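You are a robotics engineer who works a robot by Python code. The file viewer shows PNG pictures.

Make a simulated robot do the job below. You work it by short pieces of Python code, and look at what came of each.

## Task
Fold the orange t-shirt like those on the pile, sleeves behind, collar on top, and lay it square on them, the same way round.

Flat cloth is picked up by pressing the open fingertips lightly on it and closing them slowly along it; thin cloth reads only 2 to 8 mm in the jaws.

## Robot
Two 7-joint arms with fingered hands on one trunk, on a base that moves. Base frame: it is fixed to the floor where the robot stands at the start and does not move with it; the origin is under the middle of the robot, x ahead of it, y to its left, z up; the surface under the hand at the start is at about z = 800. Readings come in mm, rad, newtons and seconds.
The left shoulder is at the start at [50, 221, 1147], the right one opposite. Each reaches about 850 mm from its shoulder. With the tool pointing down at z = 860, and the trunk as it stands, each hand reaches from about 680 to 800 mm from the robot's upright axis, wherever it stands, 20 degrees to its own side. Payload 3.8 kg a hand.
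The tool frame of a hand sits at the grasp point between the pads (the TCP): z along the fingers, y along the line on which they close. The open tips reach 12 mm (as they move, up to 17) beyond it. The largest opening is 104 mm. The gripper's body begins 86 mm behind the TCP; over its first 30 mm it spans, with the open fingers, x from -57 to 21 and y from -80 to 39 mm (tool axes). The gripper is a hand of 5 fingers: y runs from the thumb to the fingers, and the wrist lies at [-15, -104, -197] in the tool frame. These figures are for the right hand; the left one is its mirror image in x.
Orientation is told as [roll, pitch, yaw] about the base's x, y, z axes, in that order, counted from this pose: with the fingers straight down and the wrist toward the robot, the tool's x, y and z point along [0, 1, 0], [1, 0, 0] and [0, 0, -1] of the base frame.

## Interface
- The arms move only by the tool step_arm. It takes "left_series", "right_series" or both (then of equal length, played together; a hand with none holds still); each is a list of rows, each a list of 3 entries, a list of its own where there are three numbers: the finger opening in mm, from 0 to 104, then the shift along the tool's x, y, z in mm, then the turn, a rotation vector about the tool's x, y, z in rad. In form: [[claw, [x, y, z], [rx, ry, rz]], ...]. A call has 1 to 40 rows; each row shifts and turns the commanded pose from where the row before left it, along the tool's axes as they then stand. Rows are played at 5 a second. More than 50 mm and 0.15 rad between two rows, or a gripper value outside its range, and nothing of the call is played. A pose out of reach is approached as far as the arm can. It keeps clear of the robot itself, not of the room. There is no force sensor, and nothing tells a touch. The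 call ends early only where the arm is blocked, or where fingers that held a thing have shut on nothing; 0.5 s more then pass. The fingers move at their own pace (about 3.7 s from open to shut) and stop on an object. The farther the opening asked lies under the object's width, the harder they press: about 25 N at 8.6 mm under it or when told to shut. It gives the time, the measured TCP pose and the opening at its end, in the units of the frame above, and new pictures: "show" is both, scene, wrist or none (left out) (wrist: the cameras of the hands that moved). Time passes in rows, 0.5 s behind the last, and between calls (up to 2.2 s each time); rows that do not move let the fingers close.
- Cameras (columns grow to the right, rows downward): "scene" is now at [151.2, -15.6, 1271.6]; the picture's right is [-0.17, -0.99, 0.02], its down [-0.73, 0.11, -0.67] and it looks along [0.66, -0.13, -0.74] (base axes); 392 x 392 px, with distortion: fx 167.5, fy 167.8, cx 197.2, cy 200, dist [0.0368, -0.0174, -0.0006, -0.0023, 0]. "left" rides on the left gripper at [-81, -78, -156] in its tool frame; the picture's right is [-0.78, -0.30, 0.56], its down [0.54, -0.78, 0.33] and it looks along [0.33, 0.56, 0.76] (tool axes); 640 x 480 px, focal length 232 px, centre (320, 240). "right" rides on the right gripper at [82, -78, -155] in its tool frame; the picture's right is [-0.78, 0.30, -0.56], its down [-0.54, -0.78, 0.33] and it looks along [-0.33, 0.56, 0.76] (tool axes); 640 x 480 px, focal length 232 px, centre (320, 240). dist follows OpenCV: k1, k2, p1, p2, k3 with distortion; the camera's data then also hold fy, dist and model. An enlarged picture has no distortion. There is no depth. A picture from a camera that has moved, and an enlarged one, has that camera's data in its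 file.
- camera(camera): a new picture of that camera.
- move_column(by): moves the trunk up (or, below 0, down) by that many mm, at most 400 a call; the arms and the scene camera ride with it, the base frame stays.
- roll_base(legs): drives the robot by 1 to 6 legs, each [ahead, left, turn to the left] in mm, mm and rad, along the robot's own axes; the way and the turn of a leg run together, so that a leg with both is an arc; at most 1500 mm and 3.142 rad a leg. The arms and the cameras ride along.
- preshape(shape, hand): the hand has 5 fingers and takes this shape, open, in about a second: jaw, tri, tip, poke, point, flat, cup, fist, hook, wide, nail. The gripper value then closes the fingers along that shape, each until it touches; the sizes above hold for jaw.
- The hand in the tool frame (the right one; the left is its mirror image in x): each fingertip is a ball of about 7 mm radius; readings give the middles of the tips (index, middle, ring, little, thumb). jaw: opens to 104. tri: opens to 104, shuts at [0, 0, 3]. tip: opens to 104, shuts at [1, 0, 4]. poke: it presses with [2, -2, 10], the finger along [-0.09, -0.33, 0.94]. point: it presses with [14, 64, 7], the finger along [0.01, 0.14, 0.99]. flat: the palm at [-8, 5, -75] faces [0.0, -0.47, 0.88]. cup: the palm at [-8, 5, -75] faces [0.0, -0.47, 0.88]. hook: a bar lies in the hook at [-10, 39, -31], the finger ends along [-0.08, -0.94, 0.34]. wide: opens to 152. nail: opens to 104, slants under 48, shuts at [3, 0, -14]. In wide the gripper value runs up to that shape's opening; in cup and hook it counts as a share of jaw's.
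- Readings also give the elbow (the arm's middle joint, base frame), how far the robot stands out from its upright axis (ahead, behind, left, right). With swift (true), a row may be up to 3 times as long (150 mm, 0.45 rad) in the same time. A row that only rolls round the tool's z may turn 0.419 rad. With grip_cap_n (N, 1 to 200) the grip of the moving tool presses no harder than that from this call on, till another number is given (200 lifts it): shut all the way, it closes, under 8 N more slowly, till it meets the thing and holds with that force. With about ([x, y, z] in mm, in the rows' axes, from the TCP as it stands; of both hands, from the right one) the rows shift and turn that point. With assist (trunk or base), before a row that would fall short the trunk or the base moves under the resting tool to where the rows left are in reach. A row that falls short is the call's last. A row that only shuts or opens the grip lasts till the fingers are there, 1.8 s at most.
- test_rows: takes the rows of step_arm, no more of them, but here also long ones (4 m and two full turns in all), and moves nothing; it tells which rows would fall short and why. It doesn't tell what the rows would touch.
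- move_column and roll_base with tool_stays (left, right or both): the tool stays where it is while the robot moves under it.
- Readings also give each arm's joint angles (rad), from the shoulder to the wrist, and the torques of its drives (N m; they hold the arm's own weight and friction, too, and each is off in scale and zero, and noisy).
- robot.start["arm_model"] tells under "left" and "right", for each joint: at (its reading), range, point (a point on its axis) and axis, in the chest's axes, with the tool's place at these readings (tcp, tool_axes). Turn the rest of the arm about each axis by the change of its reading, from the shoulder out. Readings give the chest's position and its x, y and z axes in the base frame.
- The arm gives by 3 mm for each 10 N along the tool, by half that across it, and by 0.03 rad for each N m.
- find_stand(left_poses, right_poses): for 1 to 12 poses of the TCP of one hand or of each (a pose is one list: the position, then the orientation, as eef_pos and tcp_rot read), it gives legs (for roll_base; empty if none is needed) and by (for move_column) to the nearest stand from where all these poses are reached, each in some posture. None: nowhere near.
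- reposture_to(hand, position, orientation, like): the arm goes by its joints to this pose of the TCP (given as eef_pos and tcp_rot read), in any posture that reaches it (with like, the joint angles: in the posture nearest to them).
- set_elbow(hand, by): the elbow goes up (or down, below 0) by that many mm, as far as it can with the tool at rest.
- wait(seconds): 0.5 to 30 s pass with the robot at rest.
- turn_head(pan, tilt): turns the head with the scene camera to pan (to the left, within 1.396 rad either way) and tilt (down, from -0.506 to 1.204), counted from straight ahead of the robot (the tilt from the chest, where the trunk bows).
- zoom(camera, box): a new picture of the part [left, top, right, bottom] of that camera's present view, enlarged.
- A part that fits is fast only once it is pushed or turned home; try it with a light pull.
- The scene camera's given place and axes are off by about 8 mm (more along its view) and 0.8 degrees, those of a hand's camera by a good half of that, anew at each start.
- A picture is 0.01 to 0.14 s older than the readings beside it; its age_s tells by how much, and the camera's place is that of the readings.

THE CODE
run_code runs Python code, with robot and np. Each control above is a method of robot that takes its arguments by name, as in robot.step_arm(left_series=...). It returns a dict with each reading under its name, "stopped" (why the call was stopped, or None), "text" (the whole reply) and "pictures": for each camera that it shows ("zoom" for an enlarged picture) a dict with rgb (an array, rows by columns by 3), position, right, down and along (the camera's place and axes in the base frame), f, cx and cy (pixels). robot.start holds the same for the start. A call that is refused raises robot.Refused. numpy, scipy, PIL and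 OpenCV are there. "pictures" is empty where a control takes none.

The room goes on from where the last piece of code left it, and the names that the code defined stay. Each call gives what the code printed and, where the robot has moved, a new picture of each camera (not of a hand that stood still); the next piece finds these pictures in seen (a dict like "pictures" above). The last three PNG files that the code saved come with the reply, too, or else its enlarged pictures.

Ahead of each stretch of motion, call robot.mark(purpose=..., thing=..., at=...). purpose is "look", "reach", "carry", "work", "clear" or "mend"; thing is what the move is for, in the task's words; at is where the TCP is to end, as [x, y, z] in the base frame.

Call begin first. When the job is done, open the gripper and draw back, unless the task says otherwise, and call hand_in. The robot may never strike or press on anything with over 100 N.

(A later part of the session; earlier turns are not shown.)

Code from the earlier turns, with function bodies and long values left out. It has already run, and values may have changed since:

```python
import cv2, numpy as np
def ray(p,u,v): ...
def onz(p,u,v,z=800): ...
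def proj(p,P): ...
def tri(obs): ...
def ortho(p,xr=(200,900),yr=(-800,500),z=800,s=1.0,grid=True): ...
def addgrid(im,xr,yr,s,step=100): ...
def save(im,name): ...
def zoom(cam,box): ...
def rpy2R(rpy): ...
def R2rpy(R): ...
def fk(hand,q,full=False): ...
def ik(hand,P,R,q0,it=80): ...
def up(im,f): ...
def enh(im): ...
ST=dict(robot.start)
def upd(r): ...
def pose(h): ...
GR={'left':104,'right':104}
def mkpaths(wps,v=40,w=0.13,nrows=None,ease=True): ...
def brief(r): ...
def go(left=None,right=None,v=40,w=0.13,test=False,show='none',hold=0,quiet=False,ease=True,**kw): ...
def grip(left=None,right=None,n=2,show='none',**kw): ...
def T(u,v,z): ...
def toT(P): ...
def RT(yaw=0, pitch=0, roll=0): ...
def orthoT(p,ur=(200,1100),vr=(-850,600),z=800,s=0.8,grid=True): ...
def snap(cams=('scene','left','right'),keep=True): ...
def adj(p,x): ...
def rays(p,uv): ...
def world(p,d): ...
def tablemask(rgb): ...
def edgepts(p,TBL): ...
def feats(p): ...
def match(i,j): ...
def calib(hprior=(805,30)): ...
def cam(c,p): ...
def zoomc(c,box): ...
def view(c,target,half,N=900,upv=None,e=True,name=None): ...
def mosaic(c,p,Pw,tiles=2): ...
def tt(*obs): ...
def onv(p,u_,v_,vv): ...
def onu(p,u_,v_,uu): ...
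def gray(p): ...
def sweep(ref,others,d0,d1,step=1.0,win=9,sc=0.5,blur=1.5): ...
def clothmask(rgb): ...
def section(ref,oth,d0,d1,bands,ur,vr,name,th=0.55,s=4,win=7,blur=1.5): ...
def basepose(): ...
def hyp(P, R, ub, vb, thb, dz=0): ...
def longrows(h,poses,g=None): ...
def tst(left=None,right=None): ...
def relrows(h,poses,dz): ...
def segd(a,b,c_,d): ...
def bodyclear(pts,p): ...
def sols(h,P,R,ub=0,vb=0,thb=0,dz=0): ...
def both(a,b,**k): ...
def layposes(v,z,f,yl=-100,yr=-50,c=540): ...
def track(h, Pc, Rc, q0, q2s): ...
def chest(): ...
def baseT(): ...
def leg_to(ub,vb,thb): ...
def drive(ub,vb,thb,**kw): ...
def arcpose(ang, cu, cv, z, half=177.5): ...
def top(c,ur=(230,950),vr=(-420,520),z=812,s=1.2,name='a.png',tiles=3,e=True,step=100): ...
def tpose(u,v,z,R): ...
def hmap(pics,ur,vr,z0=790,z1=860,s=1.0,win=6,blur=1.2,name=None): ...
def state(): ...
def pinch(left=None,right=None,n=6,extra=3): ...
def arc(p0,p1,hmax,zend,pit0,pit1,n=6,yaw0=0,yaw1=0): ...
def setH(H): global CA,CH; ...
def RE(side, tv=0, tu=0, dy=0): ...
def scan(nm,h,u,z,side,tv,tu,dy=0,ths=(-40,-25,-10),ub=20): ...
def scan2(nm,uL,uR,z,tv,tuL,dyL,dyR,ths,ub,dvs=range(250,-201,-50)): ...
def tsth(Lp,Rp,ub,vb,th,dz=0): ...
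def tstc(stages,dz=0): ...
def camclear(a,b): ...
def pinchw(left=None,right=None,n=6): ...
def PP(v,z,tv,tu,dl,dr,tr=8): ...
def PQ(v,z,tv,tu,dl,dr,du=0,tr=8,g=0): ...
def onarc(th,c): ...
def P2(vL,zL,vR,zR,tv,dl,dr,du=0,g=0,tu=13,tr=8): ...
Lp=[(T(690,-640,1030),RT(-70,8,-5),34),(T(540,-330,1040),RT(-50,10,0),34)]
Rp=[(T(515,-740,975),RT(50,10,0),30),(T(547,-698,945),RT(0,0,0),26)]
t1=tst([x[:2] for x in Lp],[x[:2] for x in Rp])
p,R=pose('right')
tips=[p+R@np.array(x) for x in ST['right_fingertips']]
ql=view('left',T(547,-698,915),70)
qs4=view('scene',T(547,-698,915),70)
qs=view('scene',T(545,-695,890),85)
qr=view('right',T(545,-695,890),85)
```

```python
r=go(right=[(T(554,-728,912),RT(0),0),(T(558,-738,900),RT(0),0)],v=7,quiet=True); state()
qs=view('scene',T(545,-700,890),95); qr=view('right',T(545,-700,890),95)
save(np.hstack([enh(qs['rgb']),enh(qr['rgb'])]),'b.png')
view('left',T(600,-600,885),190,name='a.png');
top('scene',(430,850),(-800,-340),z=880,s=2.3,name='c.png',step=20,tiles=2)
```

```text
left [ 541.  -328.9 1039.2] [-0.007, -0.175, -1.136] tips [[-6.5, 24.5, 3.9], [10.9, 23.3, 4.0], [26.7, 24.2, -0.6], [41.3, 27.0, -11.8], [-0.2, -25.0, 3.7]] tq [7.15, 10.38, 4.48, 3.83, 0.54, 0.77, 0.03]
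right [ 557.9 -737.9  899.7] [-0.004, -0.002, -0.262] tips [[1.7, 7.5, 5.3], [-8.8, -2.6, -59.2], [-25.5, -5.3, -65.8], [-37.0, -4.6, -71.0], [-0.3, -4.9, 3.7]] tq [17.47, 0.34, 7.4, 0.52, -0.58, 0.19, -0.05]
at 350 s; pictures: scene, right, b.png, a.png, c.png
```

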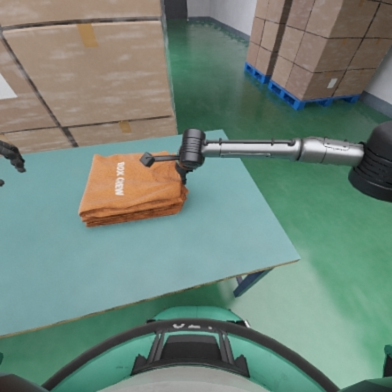

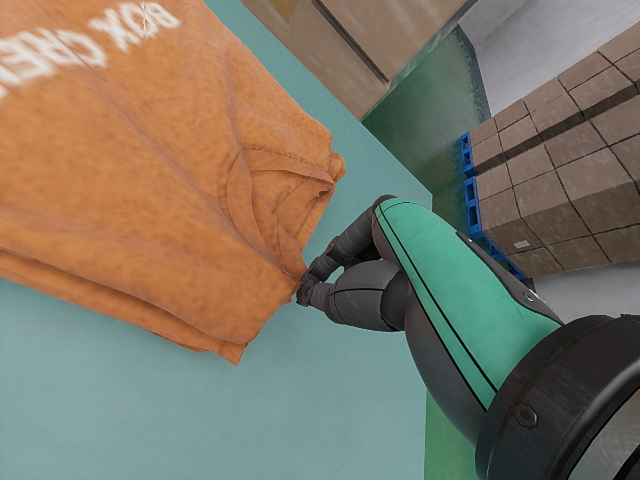

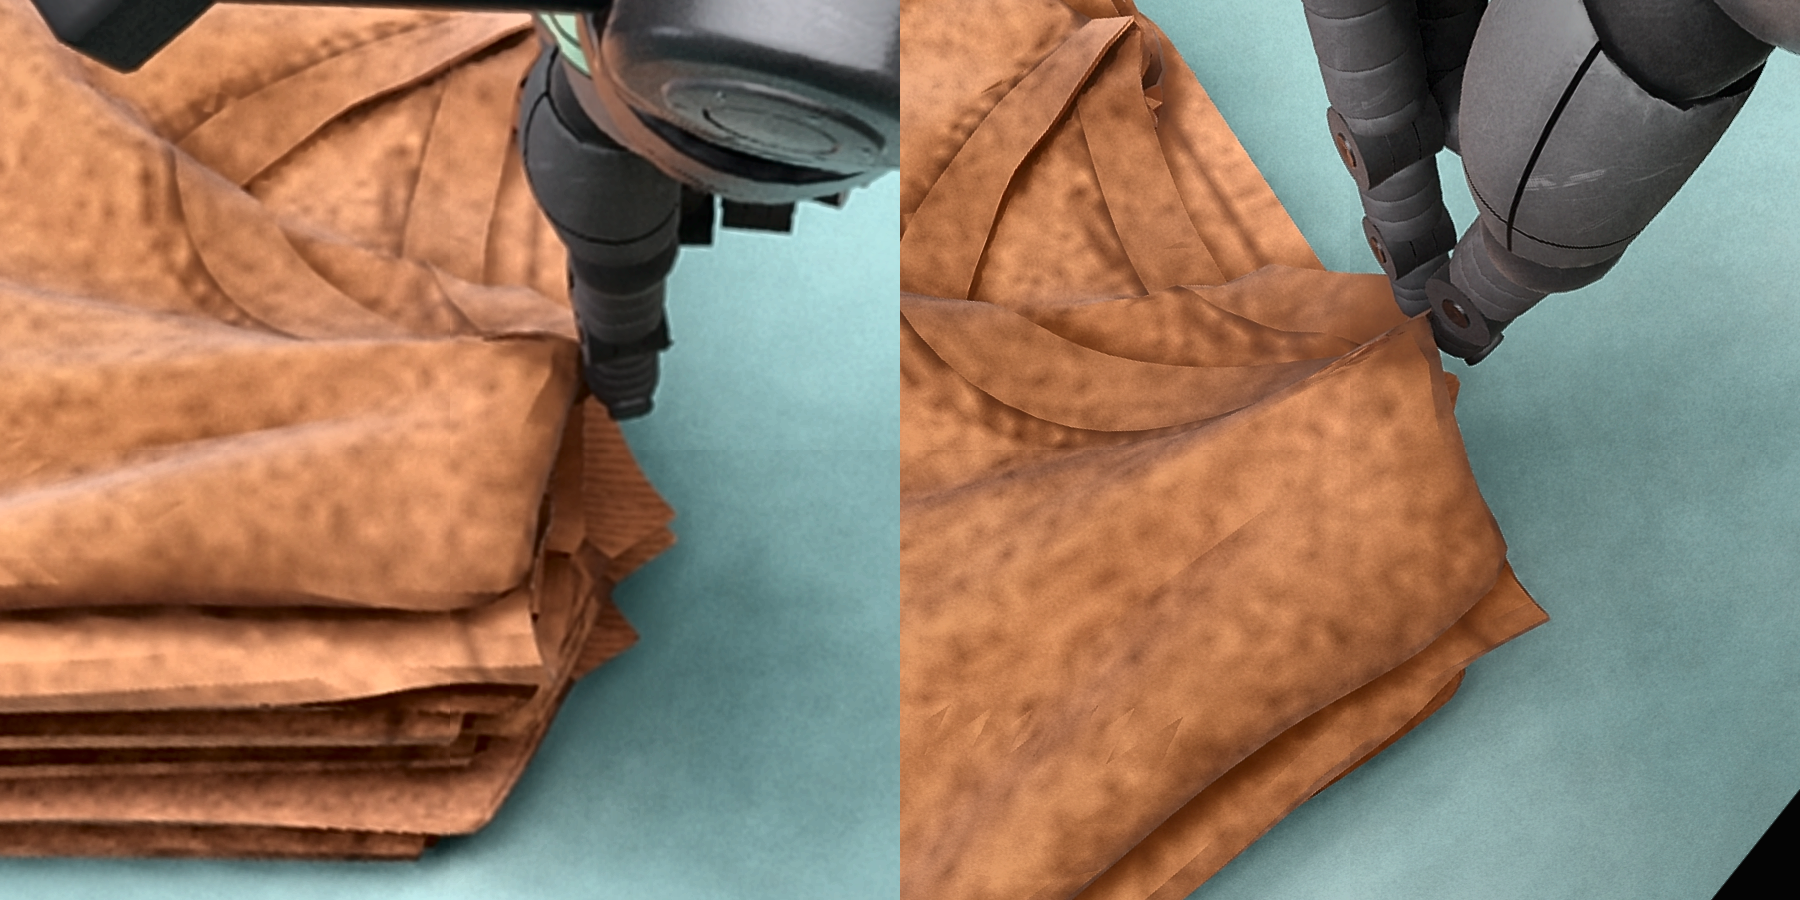

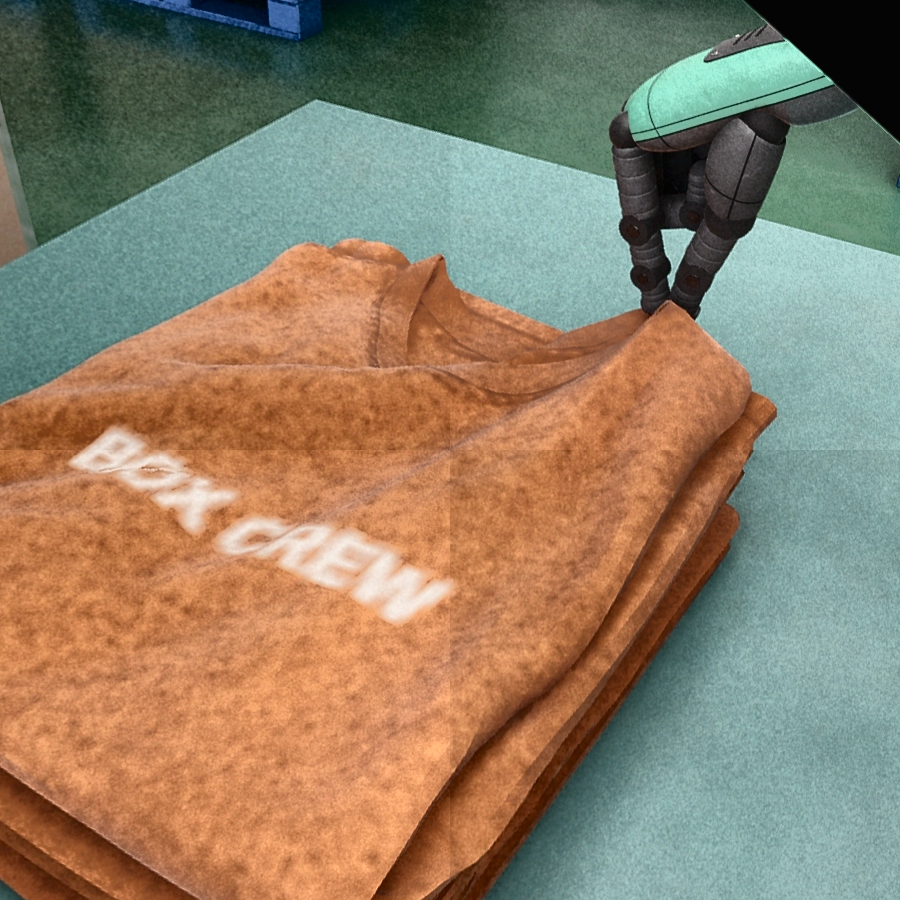

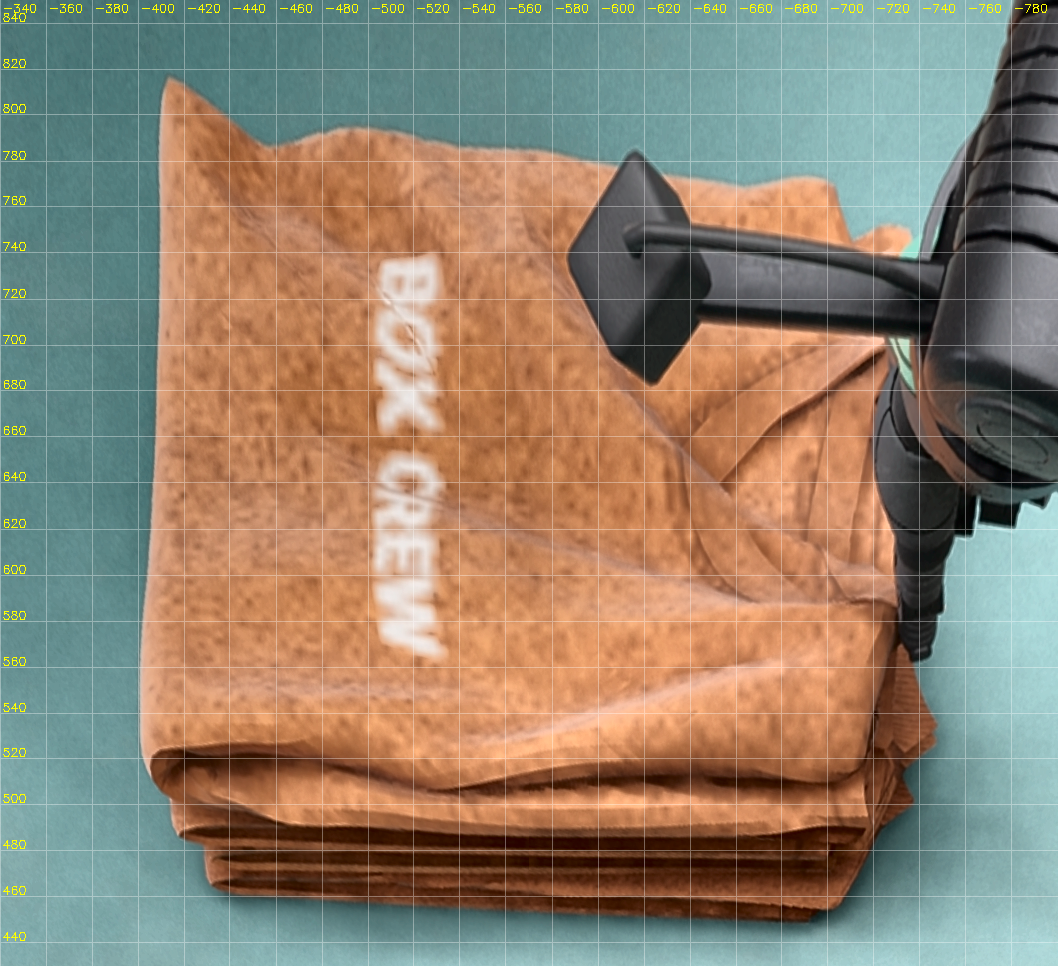

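```python
r=go(right=[(T(555,-738,890),RT(0),0)],v=6,quiet=True)
r=go(right=[(T(555,-739,892),RT(0),20)],v=6,hold=3,quiet=True)
r=go(right=[(T(560,-742,925),RT(0),24),(T(620,-732,945),RT(0,2),24),(T(684,-716,938),RT(0,4),24)],v=22,quiet=True); state()
qs=view('scene',T(690,-715,890),75); qr=view('right',T(690,-715,890),75)
save(np.hstack([enh(qs['rgb']),enh(qr['rgb'])]),'b.png')
view('left',T(620,-600,885),200,name='a.png');
top('scene',(430,850),(-800,-340),z=880,s=2.3,name='c.png',step=20,tiles=2)
```

```text
left [ 541.1 -329.  1039.3] [-0.007, -0.175, -1.136] tips [[-6.5, 24.5, 3.9], [10.9, 23.3, 4.0], [26.7, 24.2, -0.6], [41.3, 27.0, -11.8], [-0.2, -25.0, 3.7]] tq [6.8, 10.4, 4.39, 3.69, 0.56, 0.8, 0.01]
right [ 684.3 -716.2  937.8] [0.0, -0.068, -0.267] tips [[0.0, 19.2, 4.5], [-8.8, -3.8, -46.6], [-24.8, -6.9, -55.4], [-36.7, -7.8, -61.8], [0.4, -20.2, 2.8]] tq [19.58, -0.77, 5.82, 0.62, -0.51, 0.42, -0.01]
at 355 s; pictures: scene, right, b.png, a.png, c.png
```

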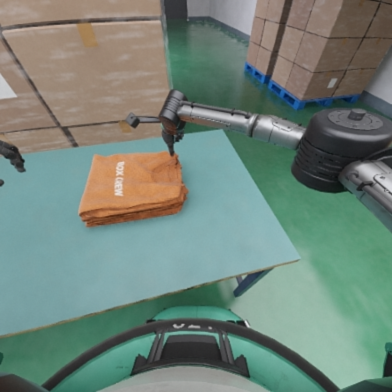

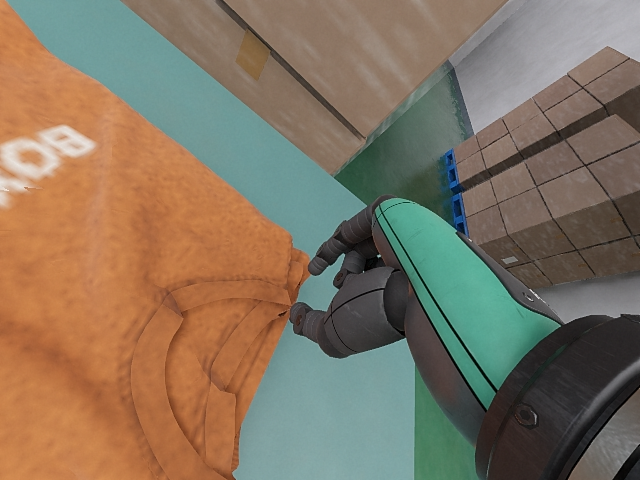

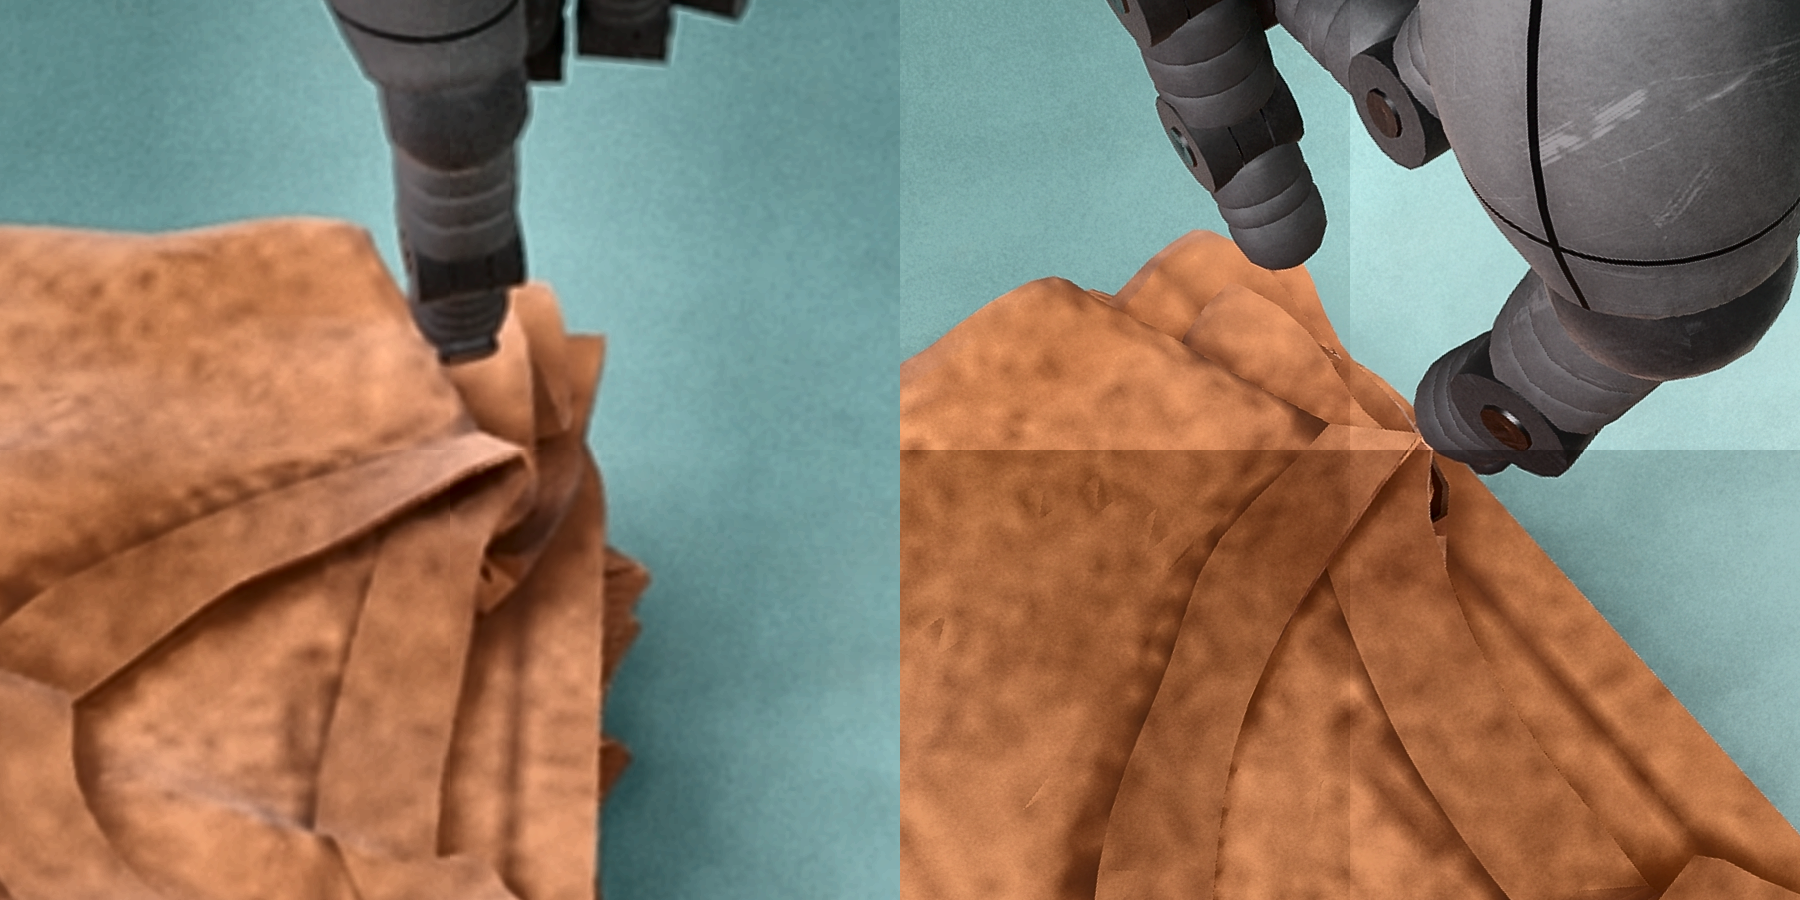

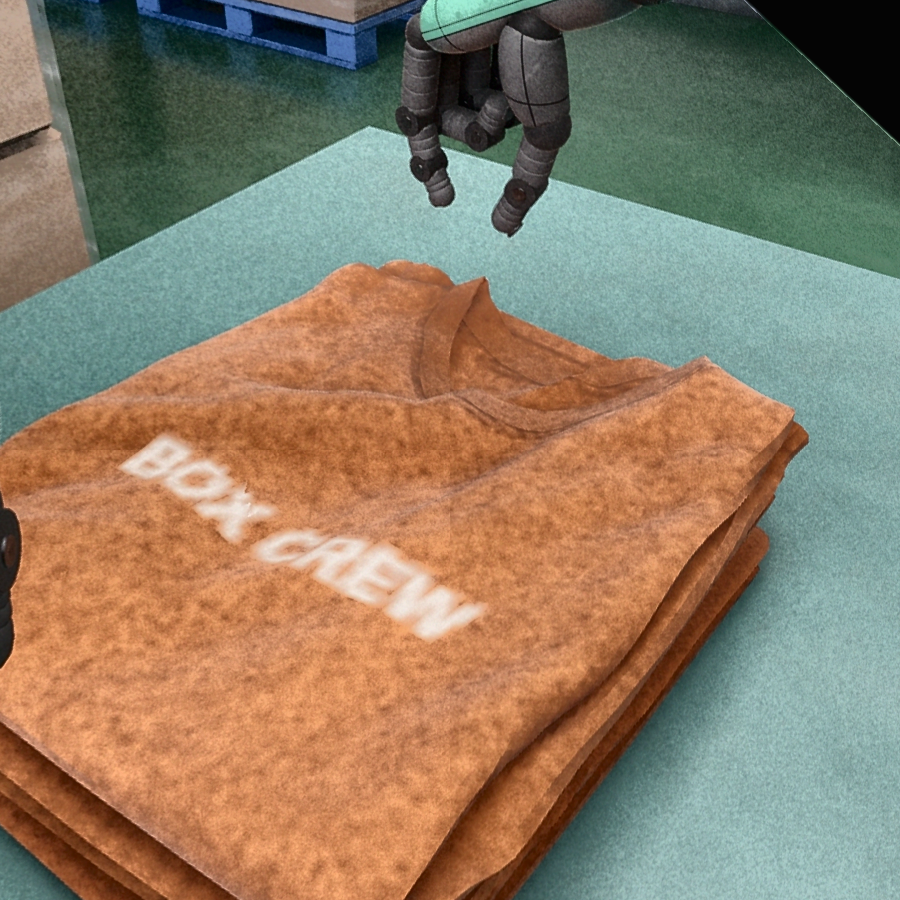

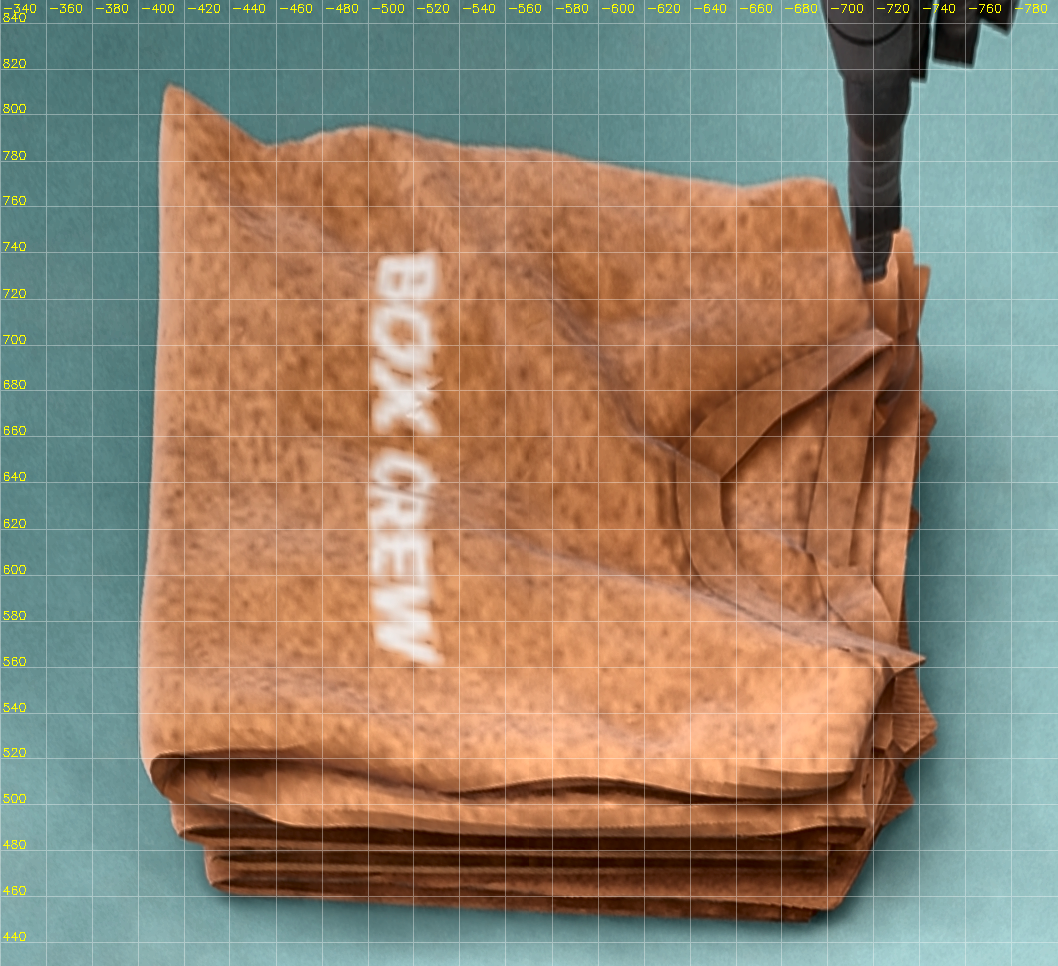

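```python
a=tt((qs,524,452),(qr,520,440)); b=tt((qs,478,431),(qr,428,424)); print(a,b)
c=a[0]*0.6+b[0]*0.4; print(c)
if a[1].max()<5 and abs(c[0]-688)<12 and abs(c[2]-893)<10:
    pu,pv,pz=c[0]-3,c[1]+3,c[2]-2
    robot.mark(purpose='mend',thing='orange t-shirt: far collar tip',at=T(pu+20,pv-24,892).tolist())
    r=go(right=[(T(pu,pv,pz+18),RT(0,4),22),(T(pu,pv,pz),RT(0,4),22)],v=[14,9],quiet=True)
    r=grip(right=0,n=3)
    r=go(right=[(T(pu+7,pv-9,pz+12),RT(0,4),0)],v=7,quiet=True); state()
    qs=view('scene',T(700,-715,890),85); qr=view('right',T(700,-715,890),85)
    save(np.hstack([enh(qs['rgb']),enh(qr['rgb'])]),'b.png')
    view('left',T(690,-710,895),85,name='a.png');
```

```text
(array([ 683.3, -725.5,  893.1]), array([1.8, 1.8])) (array([ 699.2, -719. ,  885.5]), array([1.5, 1.5]))
[ 689.66 -722.9   890.06]
t=360.8 stopped=None
 left T[541.0, -328.9, 1039.2] rot [-0.007, -0.175, -1.136] grip 33.8 q [0.17, 0.8, 0.69, 1.88, 1.42, -1.74, -0.61]
 right T[687.0, -719.7, 888.1] rot [0.001, -0.07, -0.259] grip 0.4 q [1.51, 0.01, -1.68, 0.97, 0.91, -0.9, 0.98]
left [ 541.  -328.9 1039.2] [-0.007, -0.175, -1.136] tips [[-6.5, 24.5, 3.9], [10.9, 23.3, 4.0], [26.7, 24.2, -0.6], [41.3, 27.0, -11.8], [-0.2, -25.0, 3.7]] tq [7.2, 10.69, 4.59, 4.07, 0.47, 0.76, 0.03]
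right [ 693.3 -729.2  900. ] [-0.001, -0.07, -0.259] tips [[6.9, -0.2, 2.9], [-8.1, -4.6, -53.4], [-24.7, -5.7, -61.2], [-36.4, -8.3, -65.9], [-4.6, -0.8, -1.5]] tq [19.34, -0.45, 5.68, -0.01, -0.39, 0.6, -0.08]
at 362 s; pictures: scene, right, b.png, a.png
```

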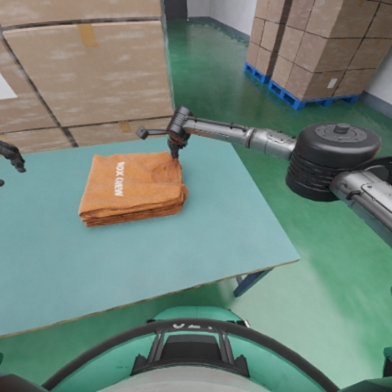

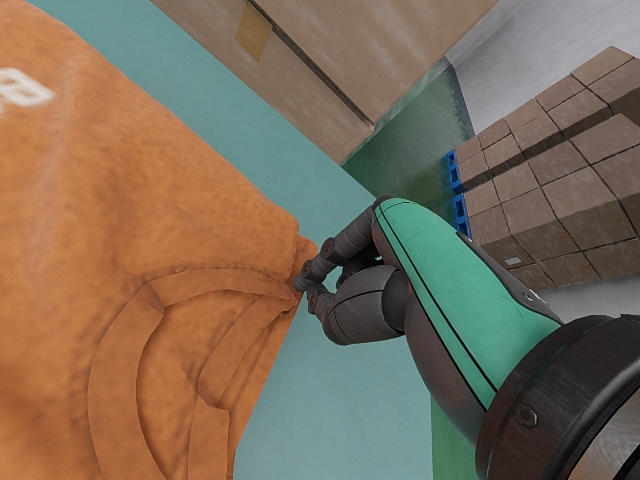

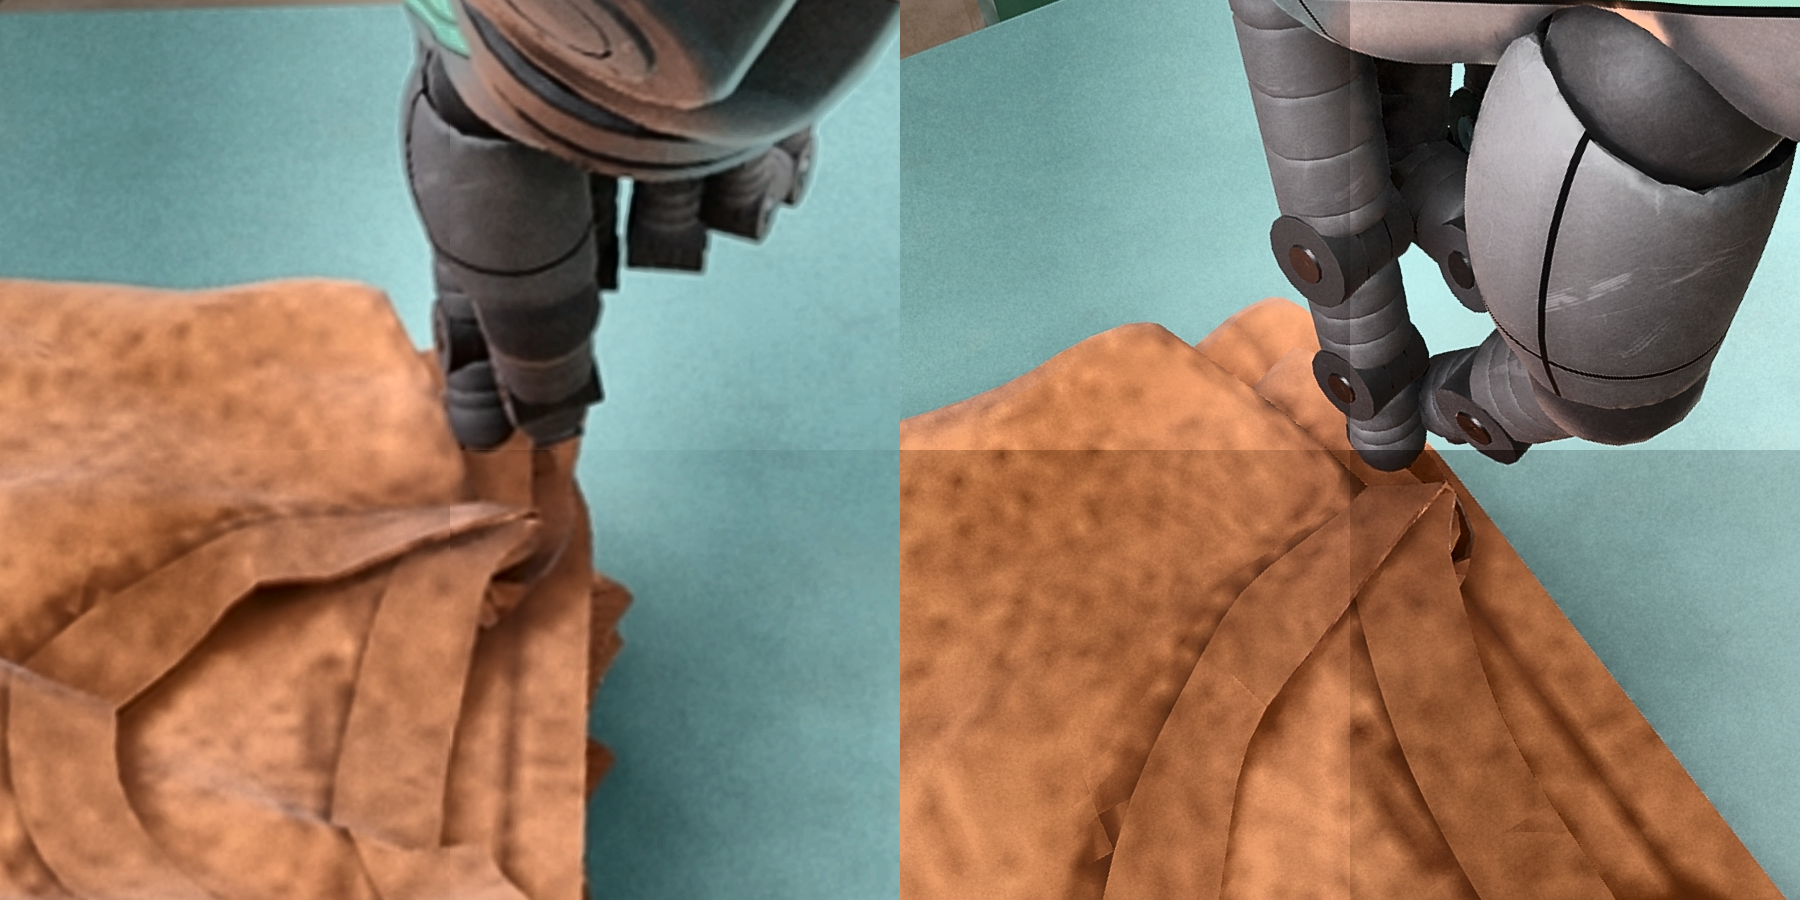

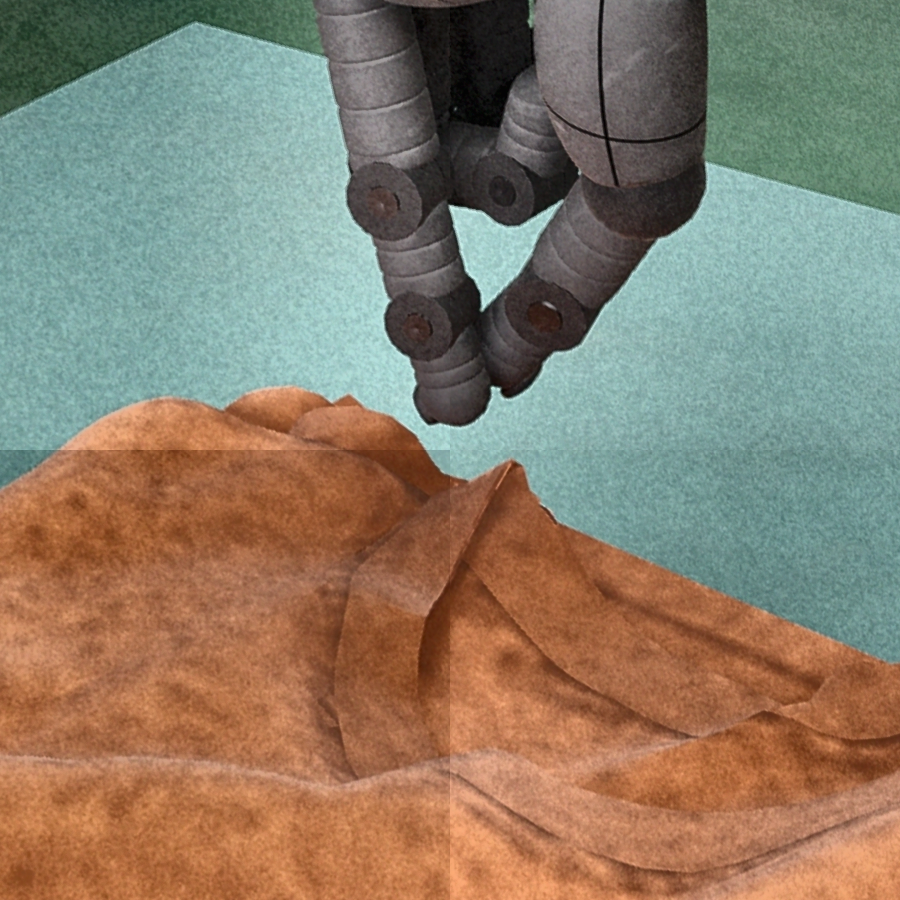

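```python
r=go(right=[(T(686,-714,903),RT(0,4),26)],v=8,hold=3,quiet=True)
r=go(right=[(T(686,-712,880),RT(0,4),26)],v=8,quiet=True); state()
qs=view('scene',T(690,-715,885),60); ql=view('left',T(690,-712,885),60)
save(np.hstack([enh(qs['rgb']),enh(ql['rgb'])]),'a.png')
view('right',T(690,-712,885),60,name='b.png');
```

```text
left [ 541.  -328.9 1039.2] [-0.007, -0.175, -1.136] tips [[-6.5, 24.5, 3.9], [10.9, 23.3, 4.0], [26.7, 24.2, -0.6], [41.3, 27.0, -11.8], [-0.2, -25.0, 3.7]] tq [7.0, 10.55, 4.36, 4.4, 0.55, 0.78, 0.05]
right [ 685.6 -712.5  879.8] [0.001, -0.07, -0.259] tips [[0.2, 13.1, 3.0], [-8.7, -3.0, -52.1], [-26.1, -6.7, -61.5], [-35.7, -7.9, -65.9], [0.4, -13.7, 2.0]] tq [19.28, -0.96, 5.52, 0.57, -0.49, 0.43, -0.03]
at 366 s; pictures: scene, right, a.png, b.png
```

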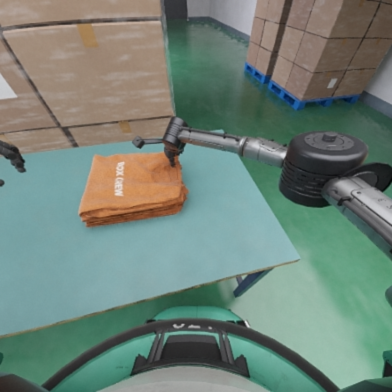

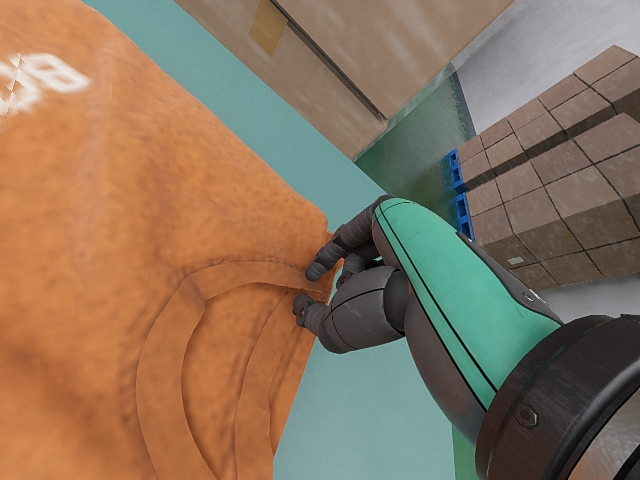

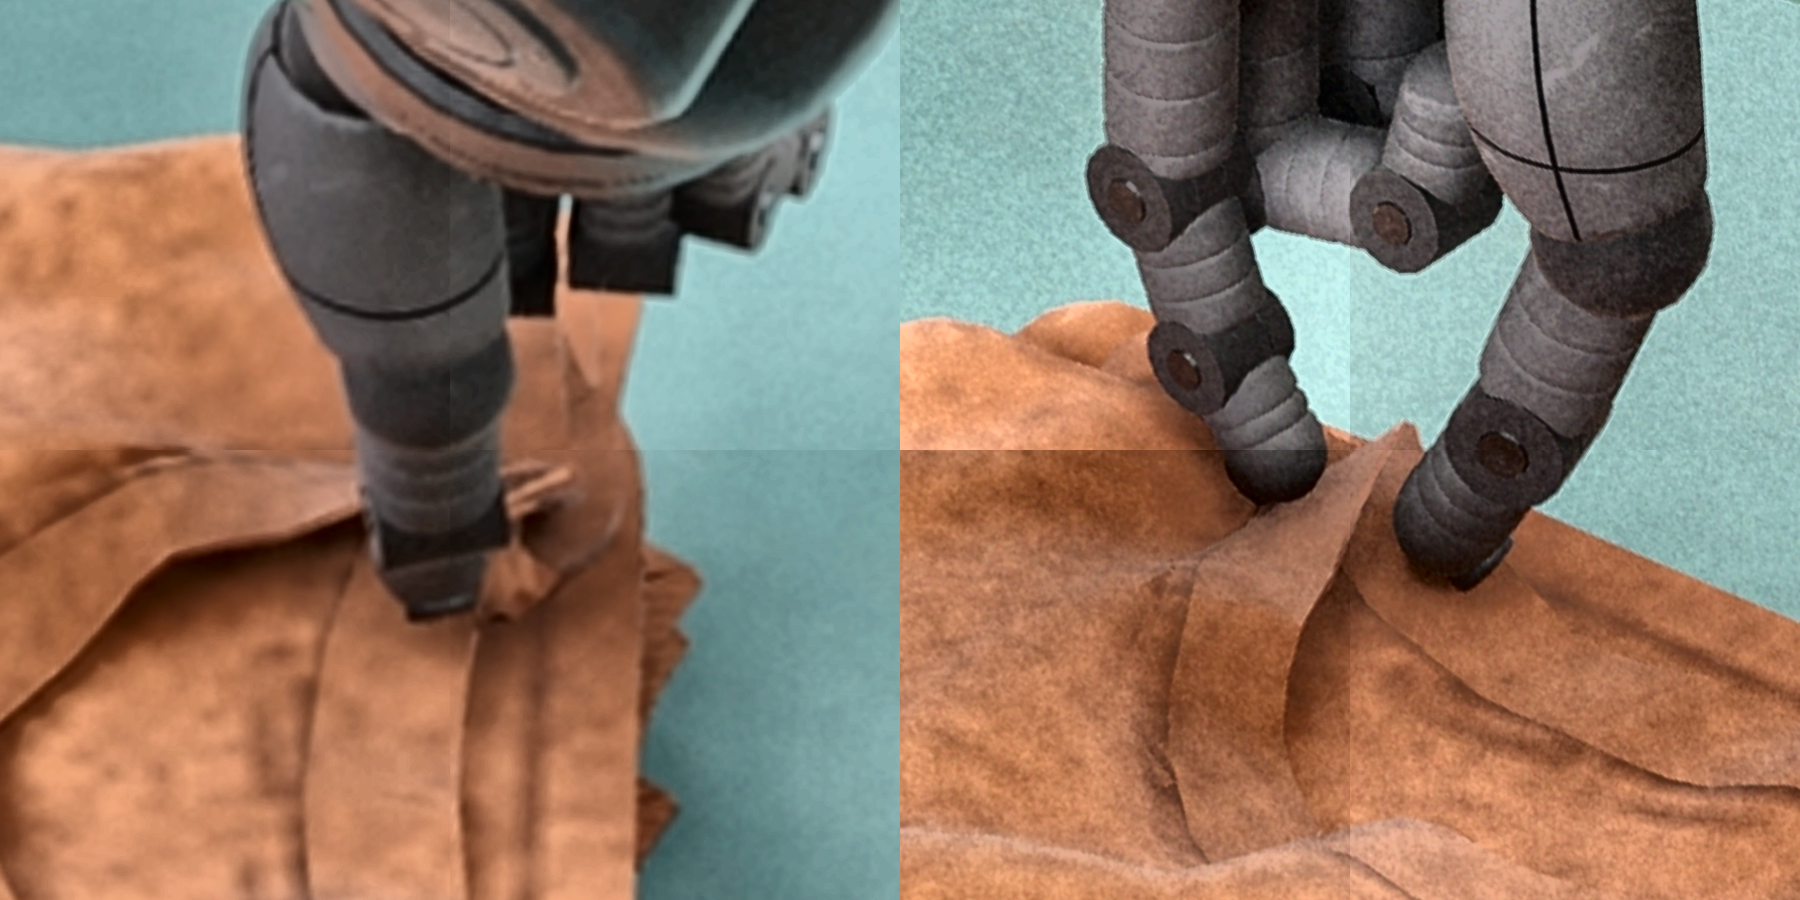

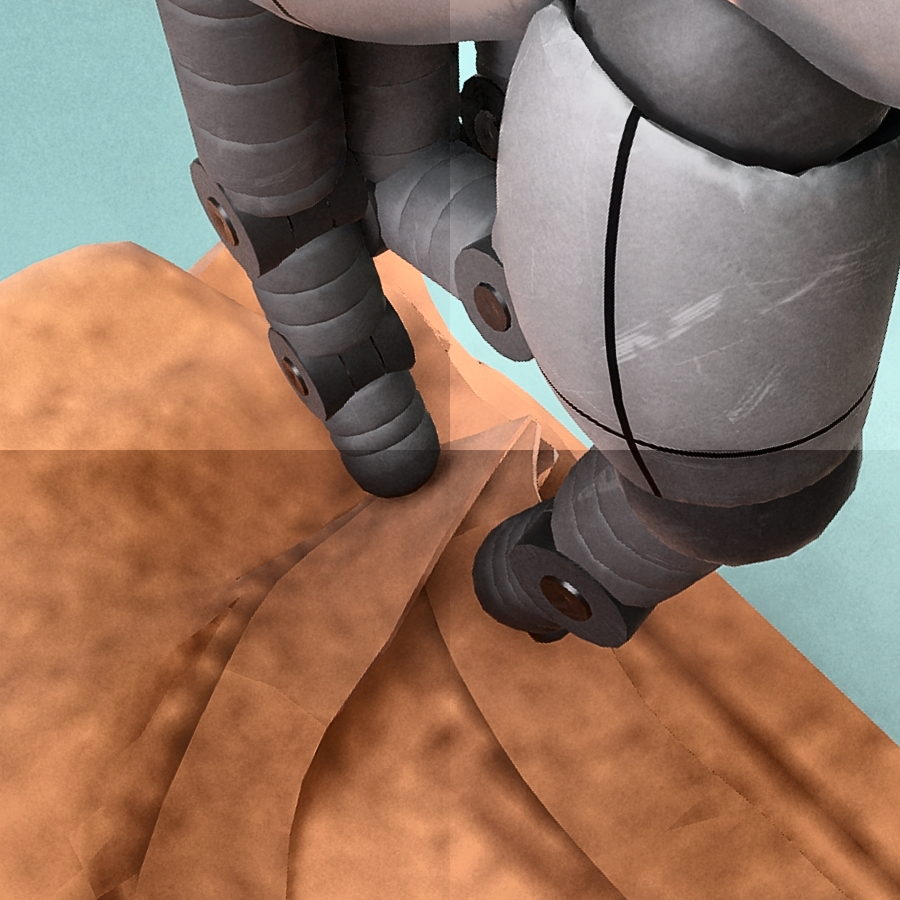

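```python
pinchw(right=(0,0,-2),n=3)
r=go(right=[(T(692,-720,895),RT(0,4),0)],v=7,quiet=True); state()
qs=view('scene',T(690,-715,885),70); ql=view('left',T(690,-712,885),70)
save(np.hstack([enh(qs['rgb']),enh(ql['rgb'])]),'a.png')
view('right',T(690,-712,885),70,name='b.png');
```

```text
None 367.4
left [ 541.  -328.9 1039.2] [-0.007, -0.175, -1.136] tips [[-6.5, 24.5, 3.9], [10.9, 23.3, 4.0], [26.7, 24.2, -0.6], [41.3, 27.0, -11.8], [-0.2, -25.0, 3.7]] tq [7.22, 10.47, 4.0, 3.63, 0.56, 0.72, 0.02]
right [ 685.9 -712.5  878.1] [0.001, -0.07, -0.259] tips [[2.1, 0.5, 1.3], [-7.7, -2.8, -58.0], [-24.6, -4.5, -65.4], [-37.1, -6.0, -70.7], [-6.0, -1.8, -0.8]] tq [19.46, -0.71, 5.56, 0.63, -0.47, 0.46, -0.02]
left [ 541.  -328.9 1039.2] [-0.007, -0.175, -1.136] tips [[-6.5, 24.5, 3.9], [10.9, 23.3, 4.0], [26.7, 24.2, -0.6], [41.3, 27.0, -11.8], [-0.2, -25.0, 3.7]] tq [7.55, 10.2, 4.31, 3.64, 0.51, 0.75, 0.03]
right [ 691.3 -720.1  893.8] [0.001, -0.07, -0.26] tips [[3.8, -3.2, 2.2], [-8.7, -3.2, -46.4], [-24.7, -6.8, -55.8], [-35.4, -9.0, -62.0], [-7.0, 0.9, 2.0]] tq [19.42, -0.8, 5.52, 0.86, -0.4, 0.5, -0.08]
at 369 s; pictures: scene, right, a.png, b.png
```

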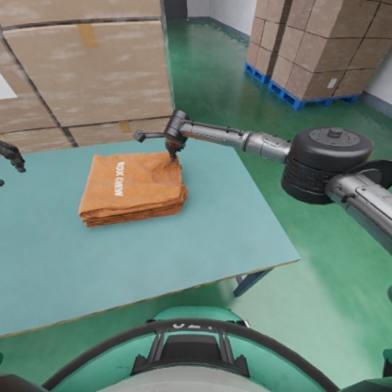

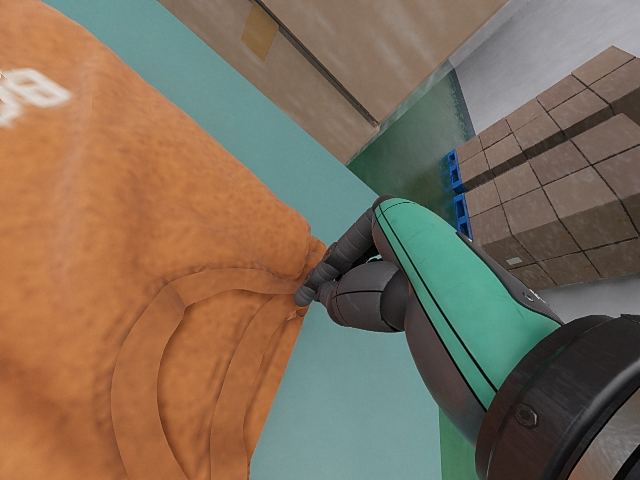

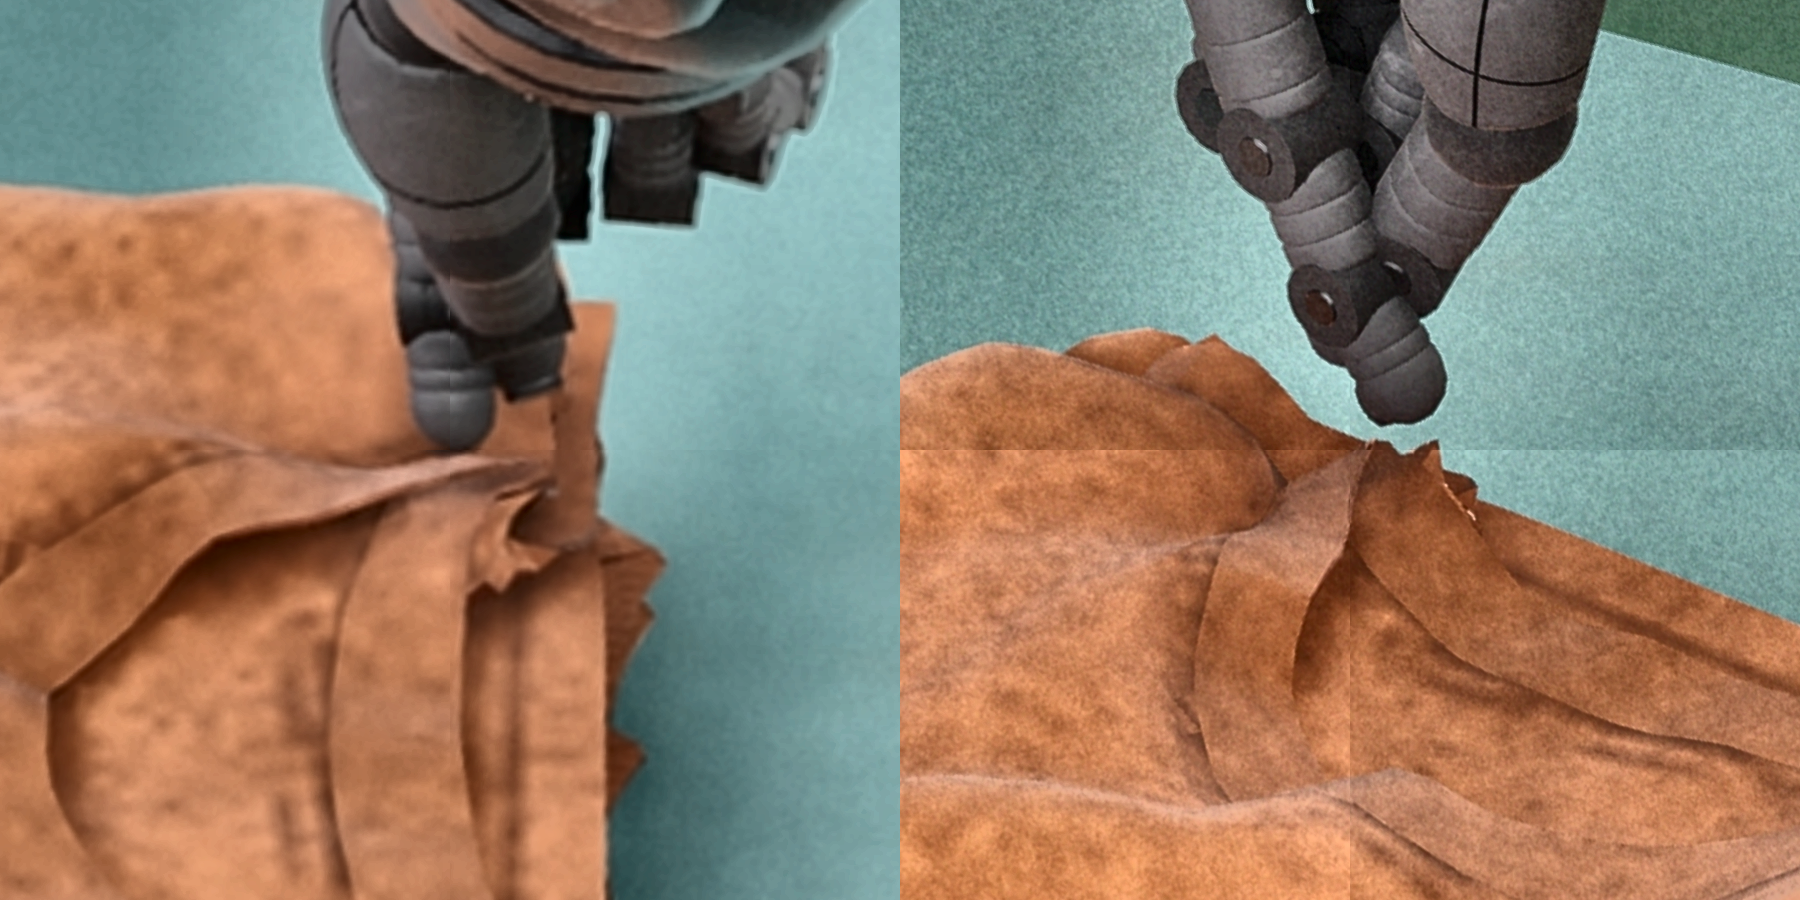

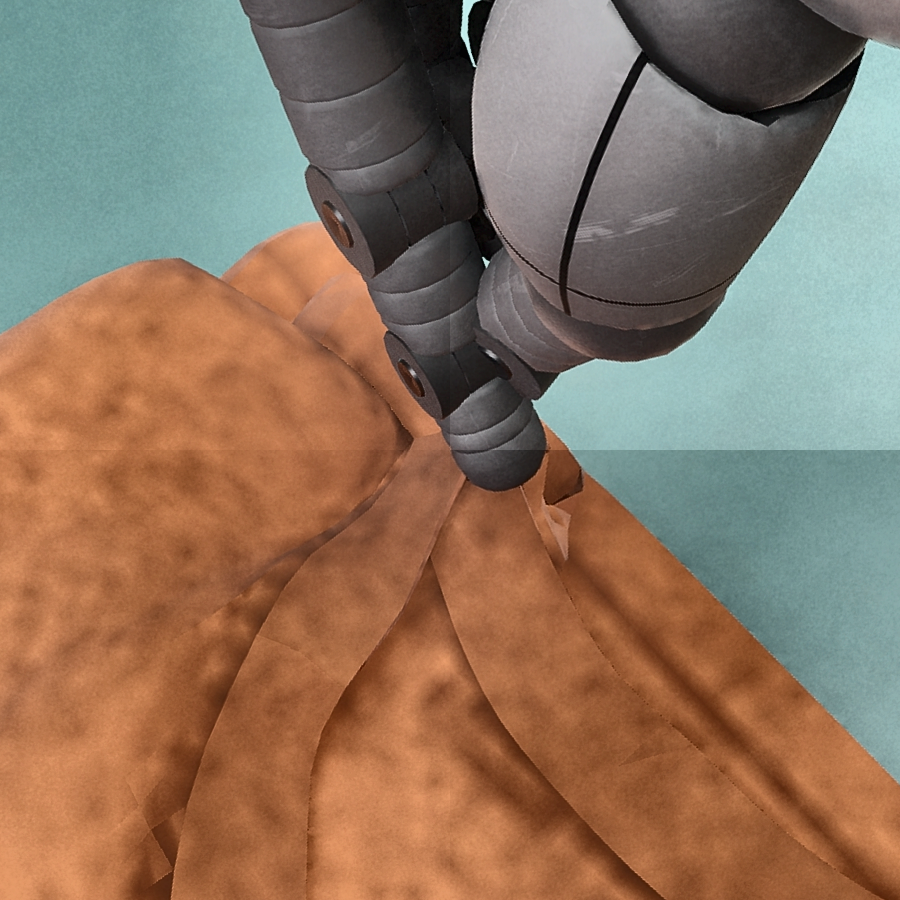

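```python
qs=view('scene',T(745,-695,885),60); qr=view('right',T(745,-695,885),60); ql=view('left',T(745,-695,885),60)
save(np.hstack([enh(qs['rgb']),enh(qr['rgb'])]),'a.png'); save(enh(ql['rgb']),'b.png')
tst(None,[(T(748,-686,915),RT(0,8)),(T(748,-686,882),RT(0,8)),(T(762,-708,895),RT(0,8))]);
```

```text
[('right', 'row 1, 2, 3 (row 1: joint 2 at its end (1 is at the shoulder); short by 7.0 mm and 0.0 rad; the last pose is in reach with the trunk moved by -50.0 mm; with assist the robot looks for a place from which the rows are in reach)')]
at 369 s; pictures: scene, a.png, b.png
```

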